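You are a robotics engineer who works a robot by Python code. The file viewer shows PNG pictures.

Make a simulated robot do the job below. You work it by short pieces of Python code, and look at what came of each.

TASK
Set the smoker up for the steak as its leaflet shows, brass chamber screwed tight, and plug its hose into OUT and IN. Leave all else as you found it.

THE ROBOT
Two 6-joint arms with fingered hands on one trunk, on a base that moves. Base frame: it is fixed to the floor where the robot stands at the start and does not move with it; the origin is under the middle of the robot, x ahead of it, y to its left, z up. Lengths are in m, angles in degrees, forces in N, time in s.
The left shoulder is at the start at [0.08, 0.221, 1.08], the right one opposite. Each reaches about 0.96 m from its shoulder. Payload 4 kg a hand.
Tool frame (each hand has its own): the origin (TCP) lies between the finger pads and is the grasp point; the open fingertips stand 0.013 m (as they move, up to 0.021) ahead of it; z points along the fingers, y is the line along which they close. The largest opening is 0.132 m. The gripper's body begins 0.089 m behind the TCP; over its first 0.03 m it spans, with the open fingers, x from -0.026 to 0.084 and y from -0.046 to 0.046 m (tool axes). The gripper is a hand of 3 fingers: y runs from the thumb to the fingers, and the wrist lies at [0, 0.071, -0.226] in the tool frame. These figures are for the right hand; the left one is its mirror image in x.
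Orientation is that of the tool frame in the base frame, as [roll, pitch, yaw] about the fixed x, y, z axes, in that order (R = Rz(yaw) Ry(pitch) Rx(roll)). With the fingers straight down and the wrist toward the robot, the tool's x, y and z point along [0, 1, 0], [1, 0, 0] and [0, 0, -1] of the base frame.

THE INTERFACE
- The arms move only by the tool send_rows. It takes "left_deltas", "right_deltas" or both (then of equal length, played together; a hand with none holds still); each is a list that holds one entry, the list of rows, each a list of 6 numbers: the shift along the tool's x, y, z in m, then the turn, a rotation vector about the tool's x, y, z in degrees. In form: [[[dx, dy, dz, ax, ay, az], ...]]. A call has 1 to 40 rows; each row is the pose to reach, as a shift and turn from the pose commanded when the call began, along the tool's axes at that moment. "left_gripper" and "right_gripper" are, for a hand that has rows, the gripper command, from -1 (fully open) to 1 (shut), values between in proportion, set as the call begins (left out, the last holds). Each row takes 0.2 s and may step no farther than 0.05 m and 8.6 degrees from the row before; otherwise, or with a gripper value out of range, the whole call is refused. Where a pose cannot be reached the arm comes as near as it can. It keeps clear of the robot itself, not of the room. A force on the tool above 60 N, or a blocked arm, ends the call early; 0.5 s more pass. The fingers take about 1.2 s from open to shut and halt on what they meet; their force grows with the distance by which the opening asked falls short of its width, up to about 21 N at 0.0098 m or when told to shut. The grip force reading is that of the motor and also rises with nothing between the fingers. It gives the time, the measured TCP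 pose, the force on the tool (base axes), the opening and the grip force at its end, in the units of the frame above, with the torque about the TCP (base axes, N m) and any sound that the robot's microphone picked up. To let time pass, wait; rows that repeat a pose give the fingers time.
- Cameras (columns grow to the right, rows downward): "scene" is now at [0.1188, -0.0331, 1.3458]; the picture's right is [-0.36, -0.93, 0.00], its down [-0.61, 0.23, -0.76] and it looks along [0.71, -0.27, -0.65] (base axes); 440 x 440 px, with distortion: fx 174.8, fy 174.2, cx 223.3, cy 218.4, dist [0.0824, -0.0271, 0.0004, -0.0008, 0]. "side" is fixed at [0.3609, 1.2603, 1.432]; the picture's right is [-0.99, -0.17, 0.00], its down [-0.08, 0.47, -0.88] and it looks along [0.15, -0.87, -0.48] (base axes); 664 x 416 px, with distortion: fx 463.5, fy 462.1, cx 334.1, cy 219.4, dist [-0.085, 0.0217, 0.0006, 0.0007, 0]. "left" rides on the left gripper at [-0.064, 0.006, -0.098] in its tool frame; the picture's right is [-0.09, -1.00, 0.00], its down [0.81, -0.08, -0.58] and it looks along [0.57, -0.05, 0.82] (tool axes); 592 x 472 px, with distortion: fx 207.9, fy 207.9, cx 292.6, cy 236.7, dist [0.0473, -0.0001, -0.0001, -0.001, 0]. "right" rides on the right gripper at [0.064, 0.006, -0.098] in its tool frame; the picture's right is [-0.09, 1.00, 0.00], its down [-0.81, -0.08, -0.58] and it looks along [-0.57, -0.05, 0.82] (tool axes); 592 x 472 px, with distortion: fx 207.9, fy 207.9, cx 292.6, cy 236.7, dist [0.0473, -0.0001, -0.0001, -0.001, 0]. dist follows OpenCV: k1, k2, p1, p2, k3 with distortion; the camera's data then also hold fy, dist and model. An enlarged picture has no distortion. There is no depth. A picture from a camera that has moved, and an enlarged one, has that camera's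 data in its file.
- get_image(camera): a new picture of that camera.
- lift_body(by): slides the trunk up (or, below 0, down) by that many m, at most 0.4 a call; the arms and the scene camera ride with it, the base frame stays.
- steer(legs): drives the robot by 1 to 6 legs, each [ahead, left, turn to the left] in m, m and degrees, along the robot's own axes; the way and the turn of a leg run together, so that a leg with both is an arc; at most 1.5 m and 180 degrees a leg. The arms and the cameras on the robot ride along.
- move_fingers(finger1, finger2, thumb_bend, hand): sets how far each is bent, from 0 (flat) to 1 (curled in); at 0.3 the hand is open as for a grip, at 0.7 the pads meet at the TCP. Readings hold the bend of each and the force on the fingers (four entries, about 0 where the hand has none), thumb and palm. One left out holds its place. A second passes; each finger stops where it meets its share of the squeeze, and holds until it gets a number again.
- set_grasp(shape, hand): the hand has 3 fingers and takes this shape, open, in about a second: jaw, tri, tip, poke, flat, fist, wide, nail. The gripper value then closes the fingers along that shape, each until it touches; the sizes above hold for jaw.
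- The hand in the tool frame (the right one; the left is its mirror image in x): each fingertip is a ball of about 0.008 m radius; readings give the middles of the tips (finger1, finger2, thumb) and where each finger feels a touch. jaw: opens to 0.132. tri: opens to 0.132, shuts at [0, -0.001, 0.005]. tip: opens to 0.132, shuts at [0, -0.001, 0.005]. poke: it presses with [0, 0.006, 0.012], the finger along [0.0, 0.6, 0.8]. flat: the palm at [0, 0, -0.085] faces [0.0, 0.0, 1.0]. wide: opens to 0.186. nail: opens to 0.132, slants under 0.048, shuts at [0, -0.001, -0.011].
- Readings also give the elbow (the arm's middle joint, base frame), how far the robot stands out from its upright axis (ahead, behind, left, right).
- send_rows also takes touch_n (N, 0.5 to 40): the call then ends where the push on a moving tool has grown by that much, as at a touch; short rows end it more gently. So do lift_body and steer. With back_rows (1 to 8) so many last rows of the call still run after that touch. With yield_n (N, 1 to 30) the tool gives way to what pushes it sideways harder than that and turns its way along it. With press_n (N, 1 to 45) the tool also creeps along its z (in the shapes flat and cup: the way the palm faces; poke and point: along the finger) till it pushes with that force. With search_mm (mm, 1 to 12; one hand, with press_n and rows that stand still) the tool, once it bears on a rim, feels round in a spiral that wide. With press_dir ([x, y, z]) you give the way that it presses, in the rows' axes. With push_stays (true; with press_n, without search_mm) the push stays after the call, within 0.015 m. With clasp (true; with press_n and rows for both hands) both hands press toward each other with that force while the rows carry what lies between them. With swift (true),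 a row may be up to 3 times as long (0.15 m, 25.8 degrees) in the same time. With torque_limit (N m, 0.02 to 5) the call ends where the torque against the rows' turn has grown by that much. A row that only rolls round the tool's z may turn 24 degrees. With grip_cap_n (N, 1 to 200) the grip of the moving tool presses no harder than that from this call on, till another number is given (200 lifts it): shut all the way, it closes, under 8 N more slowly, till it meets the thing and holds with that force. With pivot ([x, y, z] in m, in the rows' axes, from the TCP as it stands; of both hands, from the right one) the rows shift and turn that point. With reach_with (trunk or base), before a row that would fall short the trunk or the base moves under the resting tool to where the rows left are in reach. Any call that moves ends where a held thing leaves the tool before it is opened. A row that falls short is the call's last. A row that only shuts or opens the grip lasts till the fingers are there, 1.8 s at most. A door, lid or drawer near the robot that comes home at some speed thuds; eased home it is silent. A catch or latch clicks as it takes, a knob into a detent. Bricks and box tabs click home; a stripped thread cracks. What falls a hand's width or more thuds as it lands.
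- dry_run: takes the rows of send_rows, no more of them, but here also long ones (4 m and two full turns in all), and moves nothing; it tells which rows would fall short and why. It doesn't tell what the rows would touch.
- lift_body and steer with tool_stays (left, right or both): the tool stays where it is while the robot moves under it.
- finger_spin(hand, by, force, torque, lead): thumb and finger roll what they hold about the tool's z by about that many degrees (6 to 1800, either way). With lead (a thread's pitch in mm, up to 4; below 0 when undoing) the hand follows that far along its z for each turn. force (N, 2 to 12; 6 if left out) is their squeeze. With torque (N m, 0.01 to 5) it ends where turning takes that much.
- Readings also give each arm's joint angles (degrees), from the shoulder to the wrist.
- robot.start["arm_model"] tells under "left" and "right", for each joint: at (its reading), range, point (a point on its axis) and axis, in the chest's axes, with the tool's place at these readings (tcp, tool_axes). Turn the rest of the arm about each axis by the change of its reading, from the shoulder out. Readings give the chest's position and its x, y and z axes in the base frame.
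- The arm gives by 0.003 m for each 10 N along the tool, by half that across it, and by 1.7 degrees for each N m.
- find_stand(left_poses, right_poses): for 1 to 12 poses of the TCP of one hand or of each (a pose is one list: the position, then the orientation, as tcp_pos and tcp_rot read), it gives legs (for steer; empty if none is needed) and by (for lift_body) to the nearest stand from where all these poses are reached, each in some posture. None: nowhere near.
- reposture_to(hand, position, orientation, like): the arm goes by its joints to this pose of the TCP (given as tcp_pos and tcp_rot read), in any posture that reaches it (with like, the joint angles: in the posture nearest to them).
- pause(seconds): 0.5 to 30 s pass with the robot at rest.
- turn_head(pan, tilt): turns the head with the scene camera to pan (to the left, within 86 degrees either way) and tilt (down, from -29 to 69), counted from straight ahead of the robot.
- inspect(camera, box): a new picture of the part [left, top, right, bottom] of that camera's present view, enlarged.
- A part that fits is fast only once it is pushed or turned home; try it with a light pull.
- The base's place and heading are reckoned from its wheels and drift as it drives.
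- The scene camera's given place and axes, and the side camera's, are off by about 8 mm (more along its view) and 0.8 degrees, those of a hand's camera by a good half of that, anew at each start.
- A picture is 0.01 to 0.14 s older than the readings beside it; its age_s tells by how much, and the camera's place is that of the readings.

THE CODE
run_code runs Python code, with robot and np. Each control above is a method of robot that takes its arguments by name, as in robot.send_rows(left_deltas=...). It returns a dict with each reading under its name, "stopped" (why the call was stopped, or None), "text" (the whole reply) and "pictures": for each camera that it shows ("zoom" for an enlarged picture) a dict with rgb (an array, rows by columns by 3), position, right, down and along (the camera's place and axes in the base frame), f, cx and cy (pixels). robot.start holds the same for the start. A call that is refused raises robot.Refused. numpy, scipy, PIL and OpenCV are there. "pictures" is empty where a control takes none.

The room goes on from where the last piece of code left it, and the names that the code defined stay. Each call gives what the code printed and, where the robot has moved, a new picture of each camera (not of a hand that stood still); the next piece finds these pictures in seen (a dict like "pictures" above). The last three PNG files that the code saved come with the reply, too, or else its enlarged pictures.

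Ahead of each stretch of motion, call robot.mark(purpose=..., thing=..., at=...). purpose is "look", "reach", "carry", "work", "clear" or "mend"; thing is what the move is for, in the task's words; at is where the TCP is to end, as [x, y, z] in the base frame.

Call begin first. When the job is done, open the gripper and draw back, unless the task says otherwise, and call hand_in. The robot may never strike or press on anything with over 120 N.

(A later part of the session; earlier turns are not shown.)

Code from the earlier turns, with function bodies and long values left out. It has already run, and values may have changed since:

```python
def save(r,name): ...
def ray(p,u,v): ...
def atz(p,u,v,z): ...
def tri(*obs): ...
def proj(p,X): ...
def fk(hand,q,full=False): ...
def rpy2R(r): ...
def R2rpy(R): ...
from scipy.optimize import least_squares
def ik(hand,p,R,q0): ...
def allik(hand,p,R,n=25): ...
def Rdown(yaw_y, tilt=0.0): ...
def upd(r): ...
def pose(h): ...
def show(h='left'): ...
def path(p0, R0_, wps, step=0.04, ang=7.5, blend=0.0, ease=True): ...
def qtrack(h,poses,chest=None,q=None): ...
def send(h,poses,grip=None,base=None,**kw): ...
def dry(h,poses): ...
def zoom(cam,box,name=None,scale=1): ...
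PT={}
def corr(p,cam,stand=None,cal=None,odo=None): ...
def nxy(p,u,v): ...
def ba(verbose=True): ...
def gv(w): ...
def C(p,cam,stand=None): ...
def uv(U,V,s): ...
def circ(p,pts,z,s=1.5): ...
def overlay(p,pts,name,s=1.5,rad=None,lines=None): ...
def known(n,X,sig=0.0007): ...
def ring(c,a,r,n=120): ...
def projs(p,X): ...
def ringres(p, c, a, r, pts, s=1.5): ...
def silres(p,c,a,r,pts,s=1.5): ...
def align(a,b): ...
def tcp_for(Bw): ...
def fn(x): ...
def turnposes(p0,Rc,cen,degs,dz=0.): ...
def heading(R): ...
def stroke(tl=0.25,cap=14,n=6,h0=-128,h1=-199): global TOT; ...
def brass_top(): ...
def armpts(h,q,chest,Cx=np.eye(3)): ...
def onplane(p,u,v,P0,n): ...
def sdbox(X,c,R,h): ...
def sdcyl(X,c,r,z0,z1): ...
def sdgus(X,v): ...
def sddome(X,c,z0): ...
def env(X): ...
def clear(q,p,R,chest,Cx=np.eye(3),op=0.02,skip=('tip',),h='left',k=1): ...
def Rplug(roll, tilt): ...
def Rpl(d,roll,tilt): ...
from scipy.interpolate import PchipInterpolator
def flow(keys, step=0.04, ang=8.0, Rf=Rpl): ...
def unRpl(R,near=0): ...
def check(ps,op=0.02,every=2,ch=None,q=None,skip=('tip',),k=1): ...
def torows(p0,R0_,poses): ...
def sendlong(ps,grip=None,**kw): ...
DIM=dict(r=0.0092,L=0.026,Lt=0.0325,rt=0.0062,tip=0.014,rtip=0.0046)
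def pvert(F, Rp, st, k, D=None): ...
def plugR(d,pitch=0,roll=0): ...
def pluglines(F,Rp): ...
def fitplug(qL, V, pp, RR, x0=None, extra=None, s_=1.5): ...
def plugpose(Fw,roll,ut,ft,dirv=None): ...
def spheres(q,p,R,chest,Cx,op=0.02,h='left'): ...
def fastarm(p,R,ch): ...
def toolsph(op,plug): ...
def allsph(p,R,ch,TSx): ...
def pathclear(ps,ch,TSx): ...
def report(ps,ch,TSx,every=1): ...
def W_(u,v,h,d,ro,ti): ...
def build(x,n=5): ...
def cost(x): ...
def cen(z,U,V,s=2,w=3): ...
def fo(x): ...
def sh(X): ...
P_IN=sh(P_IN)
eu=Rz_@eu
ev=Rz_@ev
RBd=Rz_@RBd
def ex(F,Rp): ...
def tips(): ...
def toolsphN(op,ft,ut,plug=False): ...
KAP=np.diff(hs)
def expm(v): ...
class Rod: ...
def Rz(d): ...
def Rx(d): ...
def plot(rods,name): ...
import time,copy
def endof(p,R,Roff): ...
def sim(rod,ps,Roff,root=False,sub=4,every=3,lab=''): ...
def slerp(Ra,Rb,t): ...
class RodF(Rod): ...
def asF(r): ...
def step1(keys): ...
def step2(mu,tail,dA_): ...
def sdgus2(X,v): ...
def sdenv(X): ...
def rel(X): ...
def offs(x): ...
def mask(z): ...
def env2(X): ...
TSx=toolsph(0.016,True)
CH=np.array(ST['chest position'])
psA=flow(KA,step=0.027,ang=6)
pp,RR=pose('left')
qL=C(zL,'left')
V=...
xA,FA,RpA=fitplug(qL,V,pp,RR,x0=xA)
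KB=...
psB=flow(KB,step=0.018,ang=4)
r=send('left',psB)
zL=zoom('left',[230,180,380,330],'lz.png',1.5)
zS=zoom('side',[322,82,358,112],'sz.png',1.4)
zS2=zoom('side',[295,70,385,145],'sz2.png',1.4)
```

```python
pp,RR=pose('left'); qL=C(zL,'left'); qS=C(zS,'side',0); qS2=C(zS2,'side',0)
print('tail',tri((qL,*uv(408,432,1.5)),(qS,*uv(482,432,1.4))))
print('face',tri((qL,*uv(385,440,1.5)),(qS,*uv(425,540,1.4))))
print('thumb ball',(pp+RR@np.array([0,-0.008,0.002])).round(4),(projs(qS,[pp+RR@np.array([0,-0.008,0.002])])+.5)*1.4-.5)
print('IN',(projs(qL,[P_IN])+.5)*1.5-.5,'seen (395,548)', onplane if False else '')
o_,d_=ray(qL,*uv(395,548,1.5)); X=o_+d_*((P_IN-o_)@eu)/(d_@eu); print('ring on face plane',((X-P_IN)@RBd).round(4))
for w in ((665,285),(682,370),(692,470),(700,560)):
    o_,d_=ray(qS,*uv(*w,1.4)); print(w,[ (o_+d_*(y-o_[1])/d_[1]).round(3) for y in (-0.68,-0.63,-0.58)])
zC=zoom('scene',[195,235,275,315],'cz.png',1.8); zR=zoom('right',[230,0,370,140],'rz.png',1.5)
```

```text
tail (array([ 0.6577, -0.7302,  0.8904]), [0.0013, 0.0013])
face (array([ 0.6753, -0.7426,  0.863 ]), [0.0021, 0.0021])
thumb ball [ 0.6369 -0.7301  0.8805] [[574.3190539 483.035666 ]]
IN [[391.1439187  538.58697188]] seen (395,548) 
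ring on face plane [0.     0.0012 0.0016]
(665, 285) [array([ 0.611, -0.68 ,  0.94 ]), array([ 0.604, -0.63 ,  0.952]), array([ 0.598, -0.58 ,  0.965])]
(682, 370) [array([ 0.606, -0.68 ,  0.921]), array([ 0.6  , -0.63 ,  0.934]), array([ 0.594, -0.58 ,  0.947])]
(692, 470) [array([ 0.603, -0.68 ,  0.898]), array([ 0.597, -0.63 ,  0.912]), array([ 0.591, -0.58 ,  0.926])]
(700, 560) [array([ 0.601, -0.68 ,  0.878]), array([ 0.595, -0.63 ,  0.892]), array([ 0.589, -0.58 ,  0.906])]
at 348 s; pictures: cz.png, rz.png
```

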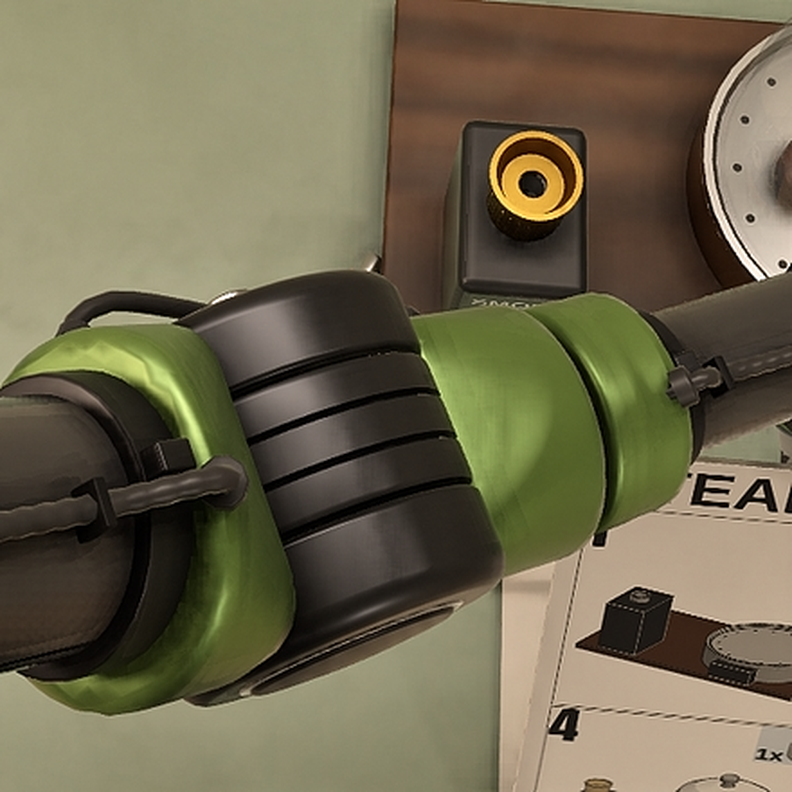

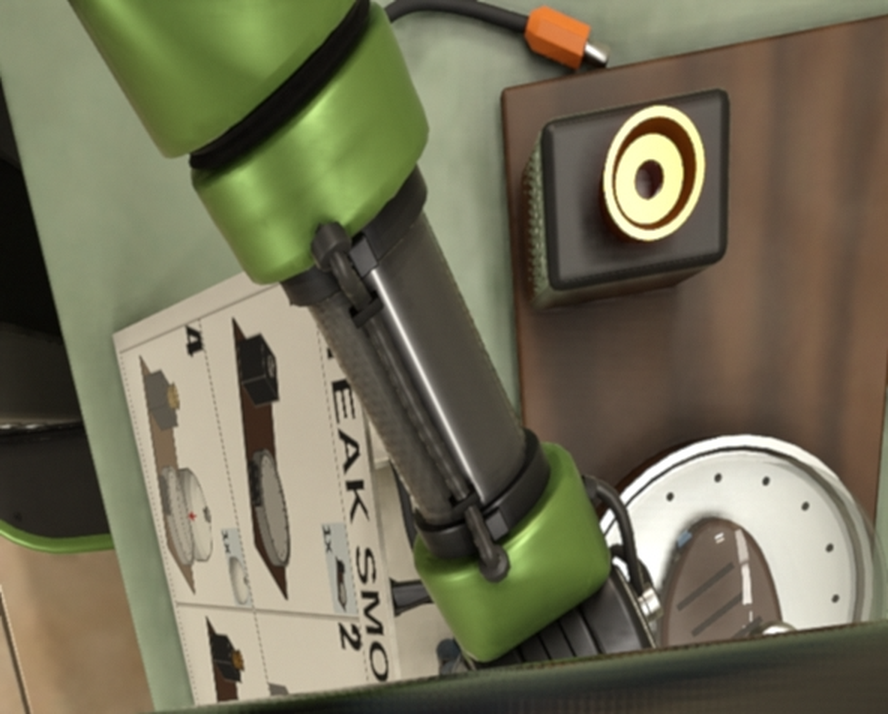

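```python
def runW(ps,mu,lab='',every=3,rod=None,Roff_=None,quiet=False):
    rw=copy.deepcopy(rod); rw.mu=mu; log=[]; outs=[]; prev=None
    for i,(p,R) in enumerate(ps):
        seq=[(p,R)] if prev is None else [(prev[0]+(p-prev[0])*t,slerp(prev[1],R,t)) for t in (0.25,0.5,0.75,1)]
        for p_,R_ in seq: e=endof(p_,R_,Roff_); rw.solve(e[0],e[1],it=8)
        F=rw.Fc.sum(0)-[0,0,rw.m.sum()]; Mt=R.T@(rw.M0+np.cross(e[0]-p,F)); prev=(p,R)
        k=np.argmin(np.abs((rw.X-PT['wedgeBL'])@ev)); log.append(np.r_[Mt*1000,rw.X[k],sdgus2(rw.X,0).min()-0.004]); outs.append(rw.P.copy())
        if not quiet and (i%every==0 or i==len(ps)-1): print(lab,i,((p-P_IN)@RBd).round(3),unRpl(R,0).round(0),'M',log[-1][:3].round(0),'at rib',log[-1][3:].round(3))
    return rw,np.array(log),outs
rod0=RodF(-KAP[::-1]); Rg0=Rpl(14.5,2.3,0); RoffA=Rg0.T@Rz(194.5); p0_=np.array([0.776,-0.359,0.855]); e=endof(p0_,Rg0,RoffA)
for _ in range(4): rod0.solve(e[0],e[1])
rt=[(p0_,Rg0),(p0_+[0,0,0.02],Rg0),(np.array([0.795,-0.42,0.885]),Rpl(8,15,2))]+psA
rtop,lg,_=runW(rt,1.0,rod=rod0,Roff_=RoffA,quiet=True); print(lg[-1].round(3),rtop.P[-1].round(3))
for mu in (1.0,2.0):
    _=runW([psA[-1]]+psB,mu,lab='mu%.0f'%mu,rod=rtop,Roff_=RoffA,every=2)
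```

```text
[-0.976 13.264 18.12   0.647 -0.625  1.026  0.038] [ 0.676 -0.286  0.853]
mu1 0 [-0.012  0.11   0.15 ] [-5. 39. 12.] M [-1. 13. 18.] at rib [ 0.647 -0.625  1.026  0.038]
mu1 2 [-0.013  0.09   0.133] [-6. 37. 15.] M [-1. 13. 17.] at rib [ 0.615 -0.63   1.009  0.024]
mu1 4 [-0.017  0.07   0.105] [-6. 33. 19.] M [-1. 14. 16.] at rib [ 0.587 -0.632  0.981  0.005]
mu1 6 [-0.031  0.055  0.077] [-5. 30. 23.] M [  2. -14.  22.] at rib [ 0.58  -0.633  0.97  -0.   ]
mu1 8 [-0.054  0.042  0.054] [-4. 28. 25.] M [  6. -52.  27.] at rib [ 0.577 -0.629  0.968 -0.   ]
mu1 10 [-0.061  0.024  0.03 ] [-2. 26. 22.] M [ 12. -58.  20.] at rib [ 0.582 -0.634  0.956 -0.   ]
mu1 12 [-0.056  0.012  0.017] [-2. 25. 15.] M [ 15. -52.  18.] at rib [ 0.588 -0.632  0.943 -0.   ]
mu1 14 [-0.046  0.001  0.008] [-2. 24.  9.] M [ 15. -43.  19.] at rib [ 0.593 -0.632  0.93  -0.   ]
mu2 0 [-0.012  0.11   0.15 ] [-5. 39. 12.] M [-1. 13. 18.] at rib [ 0.647 -0.625  1.026  0.038]
mu2 2 [-0.013  0.09   0.133] [-6. 37. 15.] M [-1. 13. 20.] at rib [ 0.615 -0.63   1.008  0.025]
mu2 4 [-0.017  0.07   0.105] [-6. 33. 19.] M [-0. 13. 20.] at rib [ 0.589 -0.63   0.98   0.008]
mu2 6 [-0.031  0.055  0.077] [-5. 30. 23.] M [  2. -11.  24.] at rib [ 0.58  -0.632  0.967 -0.   ]
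mu2 8 [-0.054  0.042  0.054] [-4. 28. 25.] M [  6. -51.  31.] at rib [ 0.579 -0.632  0.965 -0.   ]
mu2 10 [-0.061  0.024  0.03 ] [-2. 26. 22.] M [ 11. -61.  27.] at rib [ 0.584 -0.631  0.953 -0.   ]
mu2 12 [-0.056  0.012  0.017] [-2. 25. 15.] M [ 14. -58.  29.] at rib [ 0.589 -0.633  0.94  -0.   ]
mu2 14 [-0.046  0.001  0.008] [-2. 24.  9.] M [ 15. -51.  30.] at rib [ 0.593 -0.632  0.929 -0.   ]
at 348 s; pictures: none, as the robot has not moved
```

```python
ftA=np.array([0.015,0,0.0045]); utA=np.array([0.9986,0,-0.052]); TSx=toolsph(0.016,True)
rn=RodF(-KAP[::-1]); e=endof(np.zeros(3),Rg0,RoffA); Pn=(rn.fk(rn.Q,e[0],e[1])[0][:14])@Rg0
def interf(p,R):
    X=p+Pn@R.T; v=(X-PT['wedgeBL'])@ev; k=np.nonzero((v[:-1]<=0)&(v[1:]>0))[0]
    if len(k)==0: return 0.
    k=k[0]; t=-v[k]/(v[k+1]-v[k]); x=X[k]+(X[k+1]-X[k])*t; z=max(x[2],0.85)
    return max(0.,(PT['wedgeBL'][0]-0.395*(z-0.8445))+0.008-x[0])
sc=np.array([.02,.02,.02,6,6,6])
def mk(K,n=4):
    f=PchipInterpolator(np.arange(len(K)),K); V=f(np.linspace(0,len(K)-1,n*(len(K)-1)+1)); return V,[(np.array(W_(*v)[:3]),Rpl(*v[3:])) for v in V]
def opt(start,end,K0,ch,cl=0.018,wi=120):
    def c(x):
        K=np.vstack([start,x.reshape(-1,6)*sc,end]); V,ps=mk(K); Dm,j6,D,_,_=pathclear(ps,ch,TSx); m=Dm.min(2); Ks=K/sc
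        it=np.array([interf(*q) for q in ps])*np.clip((V[:,2]-0.008)/0.03,0,1)
        return np.r_[(np.maximum(0,cl-m)*500).ravel(),np.maximum(0,j6-110)*0.8,np.maximum(0,D-0.71)*600,it*wi,0.1*np.diff(Ks,axis=0).ravel(),0.1*np.diff(Ks,2,axis=0).ravel()]
    s=least_squares(c,(np.array(K0)/sc).ravel(),max_nfev=25); return np.vstack([start,s.x.reshape(-1,6)*sc,end])
t0=time.time()
Kopt=opt((-0.028,0.26,0.145,-5,39,5),(-0.040,0.001,0.006,2,24,8),[(-0.02,0.17,0.155,-15,40,5),(-0.02,0.09,0.13,-30,36,5),(-0.03,0.05,0.07,-38,30,3),(-0.04,0.025,0.015,-35,27,3)],CH)
print(time.time()-t0); print(Kopt.round(3)); V,ps_=mk(Kopt,3); report(ps_,CH,TSx,1); print([round(interf(*q),3) for q in ps_])
```

```text
5.040452480316162
[[ -0.028   0.26    0.145  -5.     39.      5.   ]
 [ -0.031   0.162   0.146 -19.68   38.229   6.901]
 [ -0.037   0.083   0.117 -40.078  33.267   5.193]
 [ -0.031   0.059   0.063 -52.539  24.831   0.213]
 [ -0.051   0.075   0.011 -39.24   23.313  11.527]
 [ -0.04    0.001   0.006   2.     24.      8.   ]]
0 [-0.028  0.26   0.145] [-5. 39.  5.] j6 107 D 0.442 [('smoker', 'plug', 0.037), ('brass', 'plug', 0.05), ('leaf', 'finger', 0.068)]
1 [-0.029  0.225  0.146] [-9. 39.  6.] j6 108 D 0.463 [('brass', 'plug', 0.032), ('smoker', 'plug', 0.033), ('leaf', 'finger', 0.047)]
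2 [-0.03   0.193  0.146] [-14.  39.   7.] j6 109 D 0.485 [('smoker', 'finger', 0.031), ('brass', 'plug', 0.035), ('leaf', 'finger', 0.039)]
3 [-0.031  0.162  0.146] [-20.  38.   7.] j6 109 D 0.507 [('brass', 'finger', 0.024), ('smoker', 'finger', 0.031), ('leaf', 'finger', 0.038)]
4 [-0.033  0.131  0.141] [-26.  37.   7.] j6 108 D 0.534 [('brass', 'finger', 0.017), ('leaf', 'cam', 0.023), ('smoker', 'finger', 0.027)]
5 [-0.036  0.102  0.13 ] [-34.  35.   6.] j6 105 D 0.565 [('leaf', 'cam', 0.019), ('smoker', 'finger', 0.026), ('brass', 'finger', 0.028)]
6 [-0.037  0.083  0.117] [-40.  33.   5.] j6 102 D 0.589 [('leaf', 'cam', 0.025), ('smoker', 'finger', 0.039), ('brass', 'palm', 0.043)]
7 [-0.035  0.071  0.101] [-46.  30.   4.] j6 98 D 0.607 [('leaf', 'cam', 0.034), ('brass', 'palm', 0.047), ('smoker', 'finger', 0.05)]
8 [-0.032  0.063  0.082] [-50.  27.   1.] j6 93 D 0.622 [('dome', 'finger', 0.041), ('leaf', 'cam', 0.044), ('brass', 'palm', 0.051)]
9 [-0.031  0.059  0.063] [-53.  25.   0.] j6 89 D 0.634 [('dome', 'finger', 0.036), ('block', 'plug', 0.038), ('plate', 'plug', 0.043)]
10 [-0.036  0.064  0.042] [-51.  24.   3.] j6 88 D 0.651 [('block', 'plug', 0.024), ('leaf', 'fore', 0.03), ('dome', 'palm', 0.032)]
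11 [-0.046  0.071  0.022] [-46.  24.   9.] j6 89 D 0.671 [('dome', 'clamp', 0.02), ('leaf', 'fore', 0.021), ('gus', 'finger', 0.029)]
12 [-0.051  0.075  0.011] [-39.  23.  12.] j6 89 D 0.681 [('leaf', 'fore', 0.018), ('dome', 'clamp', 0.019), ('gus', 'finger', 0.023)]
13 [-0.05   0.065  0.008] [-30.  23.  11.] j6 90 D 0.684 [('leaf', 'fore', 0.019), ('table', 'finger', 0.02), ('dome', 'clamp', 0.021)]
14 [-0.047  0.038  0.007] [-15.  24.  10.] j6 89 D 0.693 [('gus', 'cam', 0.015), ('table', 'finger', 0.019), ('dome', 'clamp', 0.019)]
15 [-0.04   0.001  0.006] [ 2. 24.  8.] j6 86 D 0.705 [('block', 'plug', 0.011), ('leaf', 'fore', 0.016), ('table', 'finger', 0.018)]
[0.0, 0.0, 0.0, 0.0, 0.0, 0.0, 0.0, 0.0, 0.0, 0.0, 0.0, np.float64(0.003), np.float64(0.014), np.float64(0.033), np.float64(0.07), np.float64(0.106)]
at 348 s; pictures: none, as the robot has not moved
```

```python
pre_=flow([[0.795,-0.42,0.885,8,15,2],[0.735,-0.40,0.96,2,30,3],[0.675,-0.42,1.0,-2,36,4],W_(*Kopt[0])],step=0.027,ang=6)
rt=[(p0_,Rg0),(p0_+[0,0,0.02],Rg0),(np.array([0.795,-0.42,0.885]),Rpl(8,15,2))]+pre_
rtop,lg,_=runW(rt,1.0,rod=rod0,Roff_=RoffA,quiet=True)
psY=flow([W_(*k) for k in Kopt],step=0.018,ang=5)+[plugpose(P_IN-eu*g,24,utA,ftA) for g in (0.014,0.004)]
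for mu in (0.6,1.3):
    rw,lg,o=runW([pre_[-1]]+psY,mu,lab='mu%.1f'%mu,rod=rtop,Roff_=RoffA,every=2); print(rw.P[-2:].round(3))
plot(o[::5]+[o[-1]],'p.png')
```

```text
mu0.6 0 [-0.028  0.26   0.145] [-5. 39.  5.] M [-1. 11. 18.] at rib [ 0.625 -0.477  1.019  0.158]
mu0.6 2 [-0.029  0.233  0.146] [-8. 39.  6.] M [-1. 11. 16.] at rib [ 0.625 -0.503  1.02   0.136]
mu0.6 4 [-0.03   0.197  0.146] [-13.  39.   7.] M [-1. 12. 14.] at rib [ 0.626 -0.537  1.02   0.107]
mu0.6 6 [-0.031  0.161  0.146] [-20.  38.   7.] M [-1. 13. 12.] at rib [ 0.626 -0.57   1.02   0.081]
mu0.6 8 [-0.033  0.126  0.14 ] [-27.  37.   7.] M [-2. 14.  9.] at rib [ 0.626 -0.603  1.014  0.056]
mu0.6 10 [-0.036  0.094  0.125] [-36.  35.   6.] M [-2. 15.  5.] at rib [ 0.623 -0.63   0.999  0.035]
mu0.6 12 [-0.035  0.071  0.1  ] [-46.  30.   3.] M [-2. 16. -3.] at rib [ 0.61  -0.631  0.971  0.02 ]
mu0.6 14 [-0.031  0.06   0.067] [-52.  25.   0.] M [ -2.  15. -12.] at rib [ 0.607 -0.629  0.933  0.009]
mu0.6 16 [-0.04   0.066  0.033] [-48.  24.   5.] M [-1.  7. -6.] at rib [ 0.605 -0.63   0.907 -0.   ]
mu0.6 18 [-0.051  0.075  0.011] [-39.  23.  12.] M [  6. -76.  40.] at rib [ 0.605 -0.629  0.897 -0.001]
mu0.6 20 [-0.051  0.07   0.008] [-29.  23.  11.] M [  6. -90.  62.] at rib [ 0.605 -0.632  0.896 -0.001]
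mu0.6 22 [-0.049  0.055  0.007] [-19.  23.  11.] M [  4. -81.  56.] at rib [ 0.602 -0.632  0.903 -0.001]
mu0.6 24 [-0.047  0.034  0.006] [-9. 24. 10.] M [  6. -64.  47.] at rib [ 0.6   -0.631  0.91  -0.   ]
mu0.6 26 [-0.042  0.008  0.006] [-0. 24.  8.] M [ 12. -41.  38.] at rib [ 0.605 -0.63   0.901 -0.   ]
mu0.6 28 [-0.029  0.002  0.005] [ 2. 24.  3.] M [ 13. -32.  32.] at rib [ 0.607 -0.629  0.897 -0.   ]
mu0.6 29 [-0.019  0.002  0.005] [ 2. 24.  3.] M [ 12. -27.  25.] at rib [ 0.606 -0.632  0.896 -0.   ]
[[ 0.687 -0.363  0.848]
 [ 0.727 -0.338  0.848]]
mu1.3 0 [-0.028  0.26   0.145] [-5. 39.  5.] M [-0. 11. 21.] at rib [ 0.625 -0.477  1.019  0.159]
mu1.3 2 [-0.029  0.233  0.146] [-8. 39.  6.] M [ 0. 11. 22.] at rib [ 0.625 -0.503  1.02   0.136]
mu1.3 4 [-0.03   0.197  0.146] [-13.  39.   7.] M [-0. 12. 20.] at rib [ 0.626 -0.537  1.02   0.108]
mu1.3 6 [-0.031  0.161  0.146] [-20.  38.   7.] M [-0. 13. 17.] at rib [ 0.626 -0.57   1.02   0.082]
mu1.3 8 [-0.033  0.126  0.14 ] [-27.  37.   7.] M [-0. 14. 14.] at rib [ 0.626 -0.603  1.014  0.058]
mu1.3 10 [-0.036  0.094  0.125] [-36.  35.   6.] M [-1. 15.  9.] at rib [ 0.623 -0.63   0.999  0.036]
mu1.3 12 [-0.035  0.071  0.1  ] [-46.  30.   3.] M [-1. 15.  1.] at rib [ 0.611 -0.631  0.971  0.022]
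mu1.3 14 [-0.031  0.06   0.067] [-52.  25.   0.] M [-2. 15. -9.] at rib [ 0.608 -0.629  0.933  0.01 ]
mu1.3 16 [-0.04   0.066  0.033] [-48.  24.   5.] M [-1.  5. -7.] at rib [ 0.605 -0.63   0.908 -0.   ]
mu1.3 18 [-0.051  0.075  0.011] [-39.  23.  12.] M [  6. -81.  30.] at rib [ 0.604 -0.63   0.899 -0.001]
mu1.3 20 [-0.051  0.07   0.008] [-29.  23.  11.] M [  6. -91.  59.] at rib [ 0.605 -0.632  0.897 -0.001]
mu1.3 22 [-0.049  0.055  0.007] [-19.  23.  11.] M [  3. -80.  65.] at rib [ 0.604 -0.631  0.901 -0.001]
mu1.3 24 [-0.047  0.034  0.006] [-9. 24. 10.] M [  5. -65.  65.] at rib [ 0.603 -0.632  0.903 -0.001]
mu1.3 26 [-0.042  0.008  0.006] [-0. 24.  8.] M [ 10. -43.  56.] at rib [ 0.609 -0.628  0.894 -0.   ]
mu1.3 28 [-0.029  0.002  0.005] [ 2. 24.  3.] M [ 11. -35.  47.] at rib [ 0.608 -0.632  0.891 -0.   ]
mu1.3 29 [-0.019  0.002  0.005] [ 2. 24.  3.] M [ 11. -30.  41.] at rib [ 0.609 -0.629  0.89  -0.   ]
[[ 0.66  -0.342  0.848]
 [ 0.692 -0.308  0.848]]
at 348 s; pictures: p.png
```

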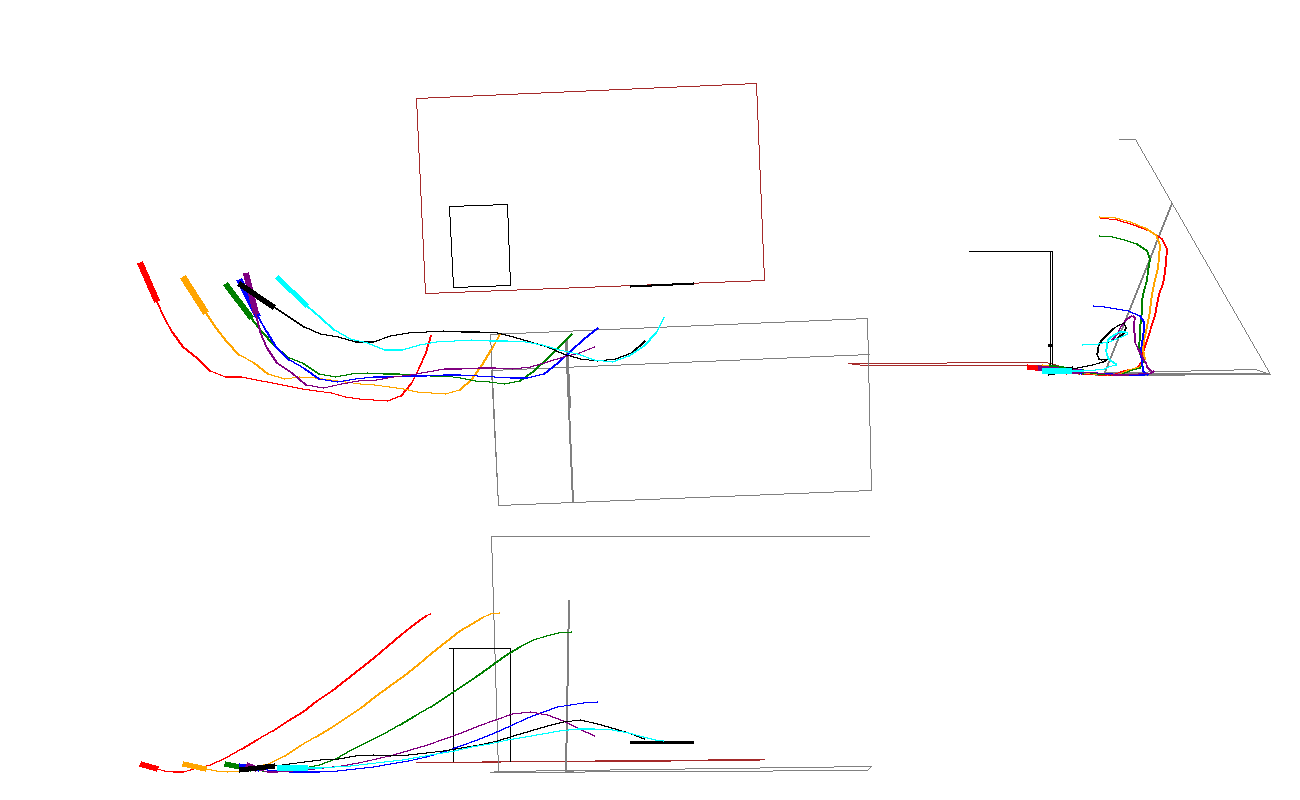

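```python
pp,RR=pose('left')
z_=C(zoom('left',[225,150,365,300]),'left')
def tool_at(q,U,V_,z=None,x=None):
    o_,d_=ray(q,*uv(U,V_,1.5)); o_=RR.T@(o_-pp); d_=RR.T@d_
    return (o_+d_*((z-o_[2])/d_[2] if x is None else (x-o_[0])/d_[0])).round(4)
print('balls: rear',tool_at(z_,200,348,z=-0.0104),'front',tool_at(z_,203,535,z=-0.0107),'thumb',tool_at(z_,662,483,z=-0.0123))
for nm,U,V_,x in (('rear nail',262,268,-0.0118-0.005),('rear nail b',240,257,-0.0118-0.005),('front nail',262,458,0.0122-0.005),('front nail b',198,457,0.0122-0.005),('thumb nail',657,395,-0.005),('thumb nail b',710,405,-0.005)):
    print(nm,tool_at(z_,U,V_,x=x),tool_at(z_,U,V_,z=0.0))
```

```text
balls: rear [-0.0095  0.0227 -0.0104] front [ 0.0142  0.0232 -0.0107] thumb [ 0.0008 -0.0243 -0.0123]
rear nail [-0.0168  0.0173 -0.0068] [-0.0133  0.0183  0.    ]
rear nail b [-0.0168  0.0196 -0.0049] [-0.0143  0.0205  0.    ]
front nail [ 0.0072  0.0176 -0.0053] [0.0113 0.0184 0.    ]
front nail b [ 0.0072  0.0244 -0.006 ] [0.0119 0.0258 0.    ]
thumb nail [-0.005  -0.0238 -0.0048] [-0.0019 -0.0254  0.    ]
thumb nail b [-0.005  -0.0293 -0.0059] [-0.0012 -0.0316  0.    ]
at 350 s; pictures: 443_zoom.png
```

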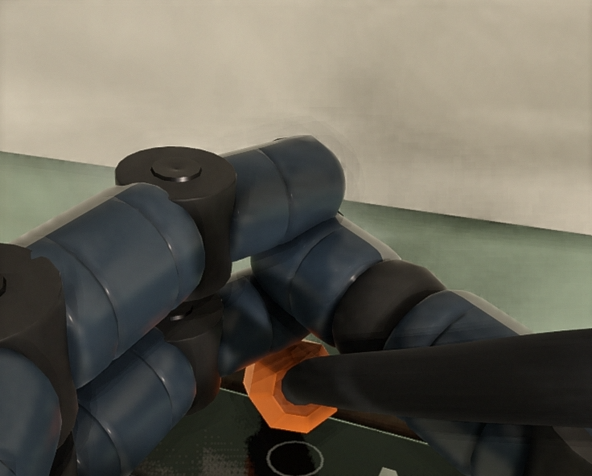

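```python
import inspect as _i, time
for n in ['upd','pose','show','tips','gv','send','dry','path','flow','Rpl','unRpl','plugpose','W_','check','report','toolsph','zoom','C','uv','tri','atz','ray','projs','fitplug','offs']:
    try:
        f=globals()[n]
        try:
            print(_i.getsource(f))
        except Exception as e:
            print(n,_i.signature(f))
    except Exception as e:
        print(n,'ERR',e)
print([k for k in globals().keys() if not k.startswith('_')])
from PIL import Image
for cam in ['left','scene','side']:
    r=robot.get_image(camera=cam)
    globals()['q_'+cam]=r['pictures'][cam]
    im=Image.fromarray(r['pictures'][cam]['rgb'])
    im=im.resize((im.width*2,im.height*2),Image.LANCZOS)
    im.save(f'/tmp/now_{cam}.png')
```

```text
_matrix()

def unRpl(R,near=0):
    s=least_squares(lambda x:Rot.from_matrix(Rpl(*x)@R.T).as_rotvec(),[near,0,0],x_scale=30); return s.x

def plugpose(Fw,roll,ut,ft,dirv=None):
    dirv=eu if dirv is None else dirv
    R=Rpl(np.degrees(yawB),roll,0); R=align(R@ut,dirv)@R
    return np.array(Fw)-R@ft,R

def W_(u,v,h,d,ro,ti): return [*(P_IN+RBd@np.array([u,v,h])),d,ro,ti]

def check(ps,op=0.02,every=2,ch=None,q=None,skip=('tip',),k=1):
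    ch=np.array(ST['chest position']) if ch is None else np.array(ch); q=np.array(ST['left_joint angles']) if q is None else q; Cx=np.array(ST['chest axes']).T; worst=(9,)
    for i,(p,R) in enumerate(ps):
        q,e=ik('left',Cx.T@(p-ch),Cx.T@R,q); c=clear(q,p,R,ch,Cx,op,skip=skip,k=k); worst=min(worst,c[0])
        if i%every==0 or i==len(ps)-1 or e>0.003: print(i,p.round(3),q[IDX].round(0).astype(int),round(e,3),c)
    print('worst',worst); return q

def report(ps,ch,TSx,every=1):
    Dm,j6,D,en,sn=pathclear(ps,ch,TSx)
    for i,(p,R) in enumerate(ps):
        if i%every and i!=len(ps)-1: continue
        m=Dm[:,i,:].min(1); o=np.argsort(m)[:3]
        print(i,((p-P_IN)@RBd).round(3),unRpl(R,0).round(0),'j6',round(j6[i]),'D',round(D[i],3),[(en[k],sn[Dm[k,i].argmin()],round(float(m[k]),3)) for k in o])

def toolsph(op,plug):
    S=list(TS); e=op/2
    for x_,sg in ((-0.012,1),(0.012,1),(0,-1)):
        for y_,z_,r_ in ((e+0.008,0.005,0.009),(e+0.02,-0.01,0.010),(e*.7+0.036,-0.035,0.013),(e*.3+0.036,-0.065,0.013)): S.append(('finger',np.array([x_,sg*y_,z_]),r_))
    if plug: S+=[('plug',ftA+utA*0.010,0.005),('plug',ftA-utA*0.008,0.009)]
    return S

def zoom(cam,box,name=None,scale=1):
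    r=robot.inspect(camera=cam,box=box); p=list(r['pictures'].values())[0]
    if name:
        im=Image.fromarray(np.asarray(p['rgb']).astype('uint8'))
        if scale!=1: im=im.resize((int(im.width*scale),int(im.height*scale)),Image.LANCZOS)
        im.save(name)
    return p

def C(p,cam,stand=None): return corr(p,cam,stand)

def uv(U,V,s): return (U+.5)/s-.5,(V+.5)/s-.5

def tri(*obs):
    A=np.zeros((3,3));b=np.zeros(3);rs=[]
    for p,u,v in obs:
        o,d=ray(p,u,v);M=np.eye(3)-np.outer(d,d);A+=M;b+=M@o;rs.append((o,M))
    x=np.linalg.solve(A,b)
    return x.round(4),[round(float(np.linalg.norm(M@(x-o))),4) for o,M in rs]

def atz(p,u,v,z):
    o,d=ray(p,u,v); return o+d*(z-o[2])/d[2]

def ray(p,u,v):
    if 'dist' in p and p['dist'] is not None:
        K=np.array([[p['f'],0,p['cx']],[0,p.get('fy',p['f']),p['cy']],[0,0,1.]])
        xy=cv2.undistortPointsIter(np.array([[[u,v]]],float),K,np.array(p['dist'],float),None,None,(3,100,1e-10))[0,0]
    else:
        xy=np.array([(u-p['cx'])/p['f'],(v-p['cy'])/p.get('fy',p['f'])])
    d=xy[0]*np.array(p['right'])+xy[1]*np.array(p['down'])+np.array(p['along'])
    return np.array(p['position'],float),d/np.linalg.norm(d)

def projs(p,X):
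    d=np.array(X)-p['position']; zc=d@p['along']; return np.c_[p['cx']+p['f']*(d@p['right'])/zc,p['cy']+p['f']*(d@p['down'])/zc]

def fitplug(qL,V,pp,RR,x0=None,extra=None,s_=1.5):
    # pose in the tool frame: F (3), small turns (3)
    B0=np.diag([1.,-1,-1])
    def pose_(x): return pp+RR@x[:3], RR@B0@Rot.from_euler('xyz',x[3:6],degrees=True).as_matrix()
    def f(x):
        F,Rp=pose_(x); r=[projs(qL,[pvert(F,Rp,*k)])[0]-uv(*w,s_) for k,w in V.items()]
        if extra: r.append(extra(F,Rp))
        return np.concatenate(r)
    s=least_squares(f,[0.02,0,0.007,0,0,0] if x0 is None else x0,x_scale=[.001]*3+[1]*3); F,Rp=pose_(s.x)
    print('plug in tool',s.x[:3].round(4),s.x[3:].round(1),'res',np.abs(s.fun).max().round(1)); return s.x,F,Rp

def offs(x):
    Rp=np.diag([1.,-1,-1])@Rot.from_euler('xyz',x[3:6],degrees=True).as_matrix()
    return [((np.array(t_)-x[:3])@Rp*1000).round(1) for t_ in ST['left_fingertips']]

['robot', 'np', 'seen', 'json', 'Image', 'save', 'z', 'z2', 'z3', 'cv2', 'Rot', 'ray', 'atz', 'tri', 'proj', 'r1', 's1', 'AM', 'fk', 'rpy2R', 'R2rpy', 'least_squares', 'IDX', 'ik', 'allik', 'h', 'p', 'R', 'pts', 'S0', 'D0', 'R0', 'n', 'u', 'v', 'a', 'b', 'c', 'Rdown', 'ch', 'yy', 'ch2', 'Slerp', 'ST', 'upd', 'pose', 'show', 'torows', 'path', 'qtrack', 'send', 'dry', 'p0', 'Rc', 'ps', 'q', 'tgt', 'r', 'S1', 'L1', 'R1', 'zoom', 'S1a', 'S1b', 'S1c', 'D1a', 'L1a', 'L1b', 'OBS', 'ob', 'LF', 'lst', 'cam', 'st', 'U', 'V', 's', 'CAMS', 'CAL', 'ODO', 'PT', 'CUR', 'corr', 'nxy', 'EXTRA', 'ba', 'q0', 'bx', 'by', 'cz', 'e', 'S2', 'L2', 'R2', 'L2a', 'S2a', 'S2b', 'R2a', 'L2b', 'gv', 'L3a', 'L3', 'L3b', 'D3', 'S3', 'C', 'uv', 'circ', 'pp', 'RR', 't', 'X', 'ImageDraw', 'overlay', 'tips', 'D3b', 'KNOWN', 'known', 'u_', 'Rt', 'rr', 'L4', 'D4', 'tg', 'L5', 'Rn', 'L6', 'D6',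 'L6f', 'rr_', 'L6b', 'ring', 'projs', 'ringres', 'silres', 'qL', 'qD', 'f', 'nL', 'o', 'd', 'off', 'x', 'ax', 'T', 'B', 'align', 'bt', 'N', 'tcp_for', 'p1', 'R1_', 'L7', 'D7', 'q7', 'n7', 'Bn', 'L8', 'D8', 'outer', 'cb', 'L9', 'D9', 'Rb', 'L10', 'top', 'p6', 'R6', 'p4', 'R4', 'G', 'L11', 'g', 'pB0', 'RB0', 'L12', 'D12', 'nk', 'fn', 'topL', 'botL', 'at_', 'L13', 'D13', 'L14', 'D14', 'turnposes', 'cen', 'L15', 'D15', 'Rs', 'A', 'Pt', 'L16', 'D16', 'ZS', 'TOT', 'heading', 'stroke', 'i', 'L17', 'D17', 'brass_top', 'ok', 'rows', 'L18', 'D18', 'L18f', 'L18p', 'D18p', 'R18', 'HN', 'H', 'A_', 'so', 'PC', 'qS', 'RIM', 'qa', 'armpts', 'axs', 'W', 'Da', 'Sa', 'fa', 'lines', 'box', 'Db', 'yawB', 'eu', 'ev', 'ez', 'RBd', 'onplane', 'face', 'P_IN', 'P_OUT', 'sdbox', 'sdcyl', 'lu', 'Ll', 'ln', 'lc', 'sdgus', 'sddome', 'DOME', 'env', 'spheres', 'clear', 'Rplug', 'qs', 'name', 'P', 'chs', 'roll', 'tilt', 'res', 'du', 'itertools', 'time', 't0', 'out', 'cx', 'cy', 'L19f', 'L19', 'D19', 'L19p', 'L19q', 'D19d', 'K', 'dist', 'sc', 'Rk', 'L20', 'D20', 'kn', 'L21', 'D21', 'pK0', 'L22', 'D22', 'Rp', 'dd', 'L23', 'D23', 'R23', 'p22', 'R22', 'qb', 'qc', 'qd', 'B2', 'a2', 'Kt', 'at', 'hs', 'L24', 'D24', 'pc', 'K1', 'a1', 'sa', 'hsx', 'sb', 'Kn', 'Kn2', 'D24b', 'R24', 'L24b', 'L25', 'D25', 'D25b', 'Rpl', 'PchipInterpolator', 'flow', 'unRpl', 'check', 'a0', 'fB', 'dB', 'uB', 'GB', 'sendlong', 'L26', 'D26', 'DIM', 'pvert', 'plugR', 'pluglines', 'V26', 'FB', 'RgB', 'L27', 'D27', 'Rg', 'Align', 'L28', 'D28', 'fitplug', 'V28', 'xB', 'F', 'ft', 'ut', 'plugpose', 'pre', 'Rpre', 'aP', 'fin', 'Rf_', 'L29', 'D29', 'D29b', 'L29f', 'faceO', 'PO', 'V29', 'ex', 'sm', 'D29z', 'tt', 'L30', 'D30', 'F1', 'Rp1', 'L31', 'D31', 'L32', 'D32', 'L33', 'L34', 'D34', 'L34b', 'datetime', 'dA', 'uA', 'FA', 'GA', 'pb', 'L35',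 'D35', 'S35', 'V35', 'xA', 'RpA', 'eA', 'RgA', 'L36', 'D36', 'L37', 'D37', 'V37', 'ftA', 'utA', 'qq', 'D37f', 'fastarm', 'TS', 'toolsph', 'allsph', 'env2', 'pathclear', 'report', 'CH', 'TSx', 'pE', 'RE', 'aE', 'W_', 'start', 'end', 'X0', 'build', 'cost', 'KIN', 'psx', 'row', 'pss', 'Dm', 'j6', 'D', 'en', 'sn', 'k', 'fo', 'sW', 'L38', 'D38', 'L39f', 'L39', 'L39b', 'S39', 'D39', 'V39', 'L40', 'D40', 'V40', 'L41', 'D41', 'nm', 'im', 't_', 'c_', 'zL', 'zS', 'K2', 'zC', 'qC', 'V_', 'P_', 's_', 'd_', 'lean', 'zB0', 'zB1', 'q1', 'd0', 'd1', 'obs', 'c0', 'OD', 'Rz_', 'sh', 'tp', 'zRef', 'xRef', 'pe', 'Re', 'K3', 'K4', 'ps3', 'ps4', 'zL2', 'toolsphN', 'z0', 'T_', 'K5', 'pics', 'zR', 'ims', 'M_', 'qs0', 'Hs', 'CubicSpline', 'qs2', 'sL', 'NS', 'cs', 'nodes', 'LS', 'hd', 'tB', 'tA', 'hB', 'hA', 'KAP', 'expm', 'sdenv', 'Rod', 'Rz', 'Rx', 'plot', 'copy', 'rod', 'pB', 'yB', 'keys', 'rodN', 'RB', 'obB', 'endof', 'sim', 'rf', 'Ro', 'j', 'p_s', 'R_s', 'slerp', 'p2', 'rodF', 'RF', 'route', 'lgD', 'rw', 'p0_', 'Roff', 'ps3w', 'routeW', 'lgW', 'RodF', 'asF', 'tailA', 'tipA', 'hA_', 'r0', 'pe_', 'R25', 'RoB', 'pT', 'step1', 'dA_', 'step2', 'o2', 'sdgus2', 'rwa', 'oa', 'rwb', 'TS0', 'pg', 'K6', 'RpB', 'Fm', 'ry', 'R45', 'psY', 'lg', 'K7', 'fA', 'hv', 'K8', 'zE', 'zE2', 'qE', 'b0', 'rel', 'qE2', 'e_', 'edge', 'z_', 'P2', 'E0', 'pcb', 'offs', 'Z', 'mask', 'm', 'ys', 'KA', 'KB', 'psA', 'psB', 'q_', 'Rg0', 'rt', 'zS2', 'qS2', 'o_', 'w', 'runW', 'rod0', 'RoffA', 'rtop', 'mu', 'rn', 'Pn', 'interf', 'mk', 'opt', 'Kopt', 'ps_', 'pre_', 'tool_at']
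at 354 s; pictures: now_left.png, now_scene.png, now_side.png
```

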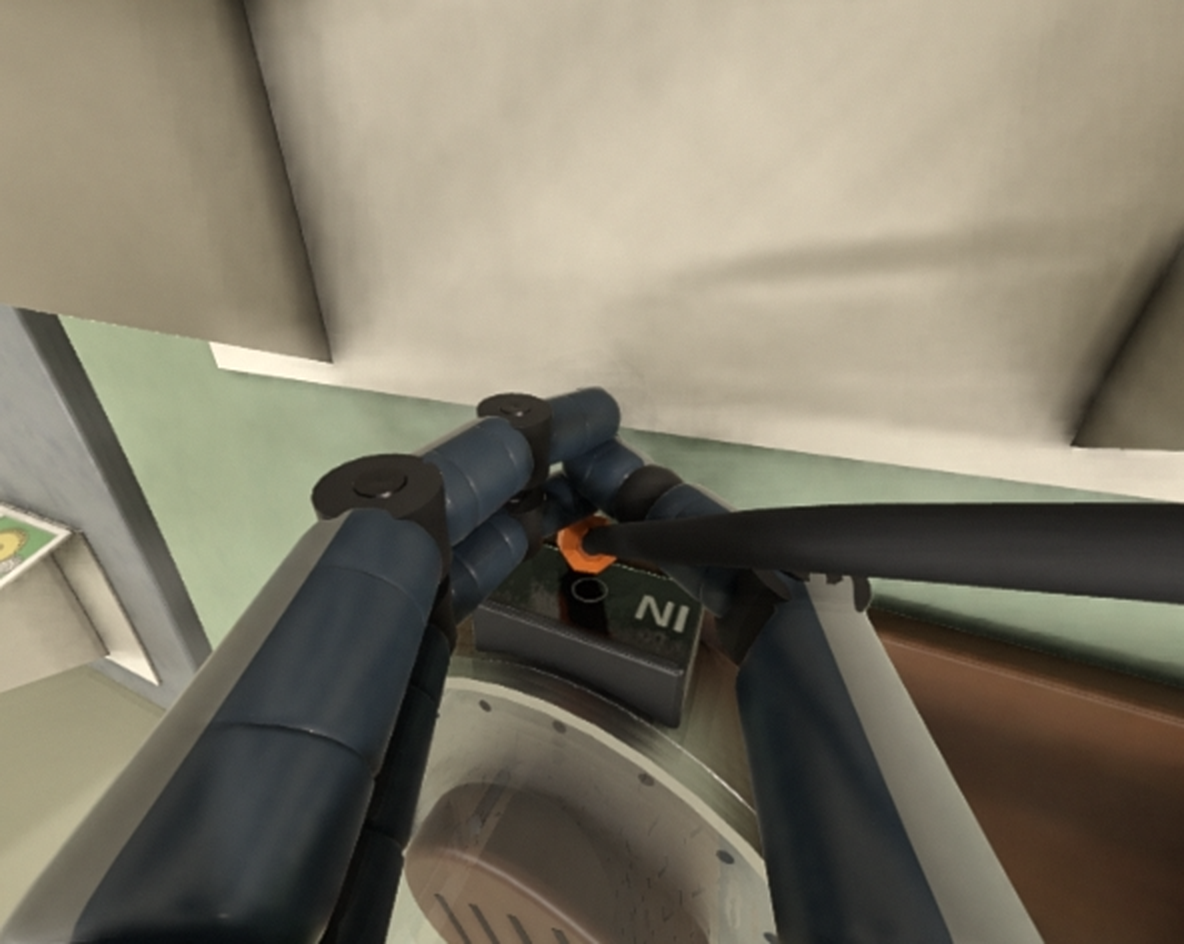

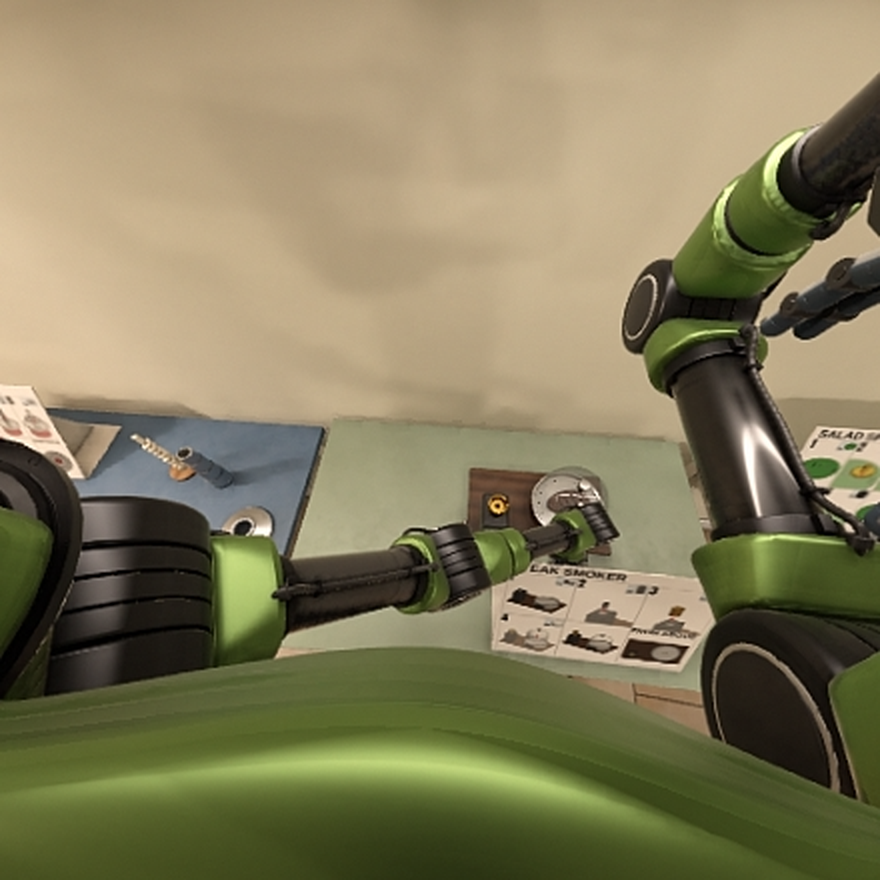

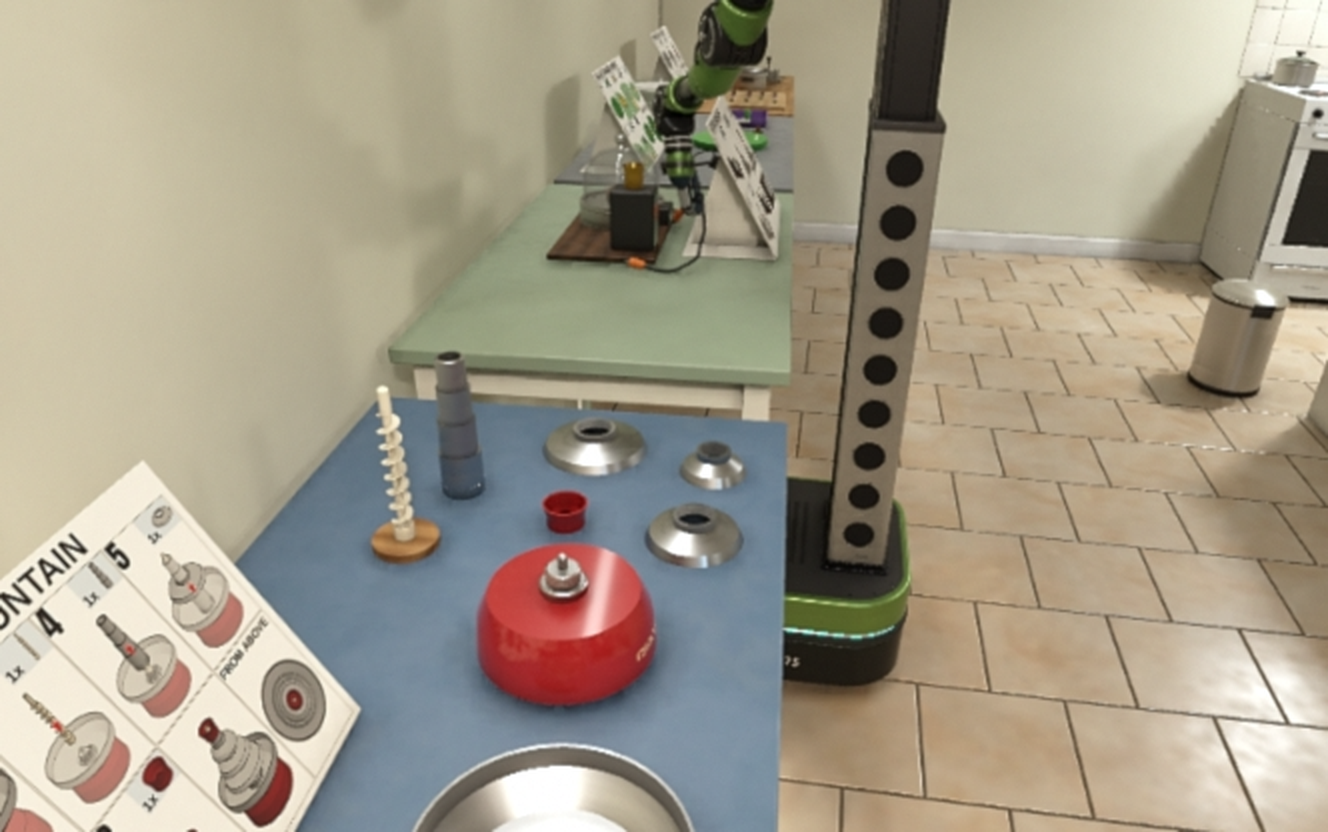

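```python
print(DIM)
zS=zoom('side',[290,55,390,150],'/tmp/zs.png',1.5)
zL=zoom('left',[230,180,370,320],'/tmp/zl.png',1.5)
zC=zoom('scene',[225,225,335,325],'/tmp/zc.png',1.5)
```

```text
{'r': np.float64(0.0089154627752067), 'L': np.float64(0.02636529361891519), 'Lt': np.float64(0.0330689986099381), 'rt': np.float64(0.005288971645826536), 'tip': 0.014, 'rtip': 0.0046}
at 357 s; pictures: zs.png, zl.png, zc.png
```

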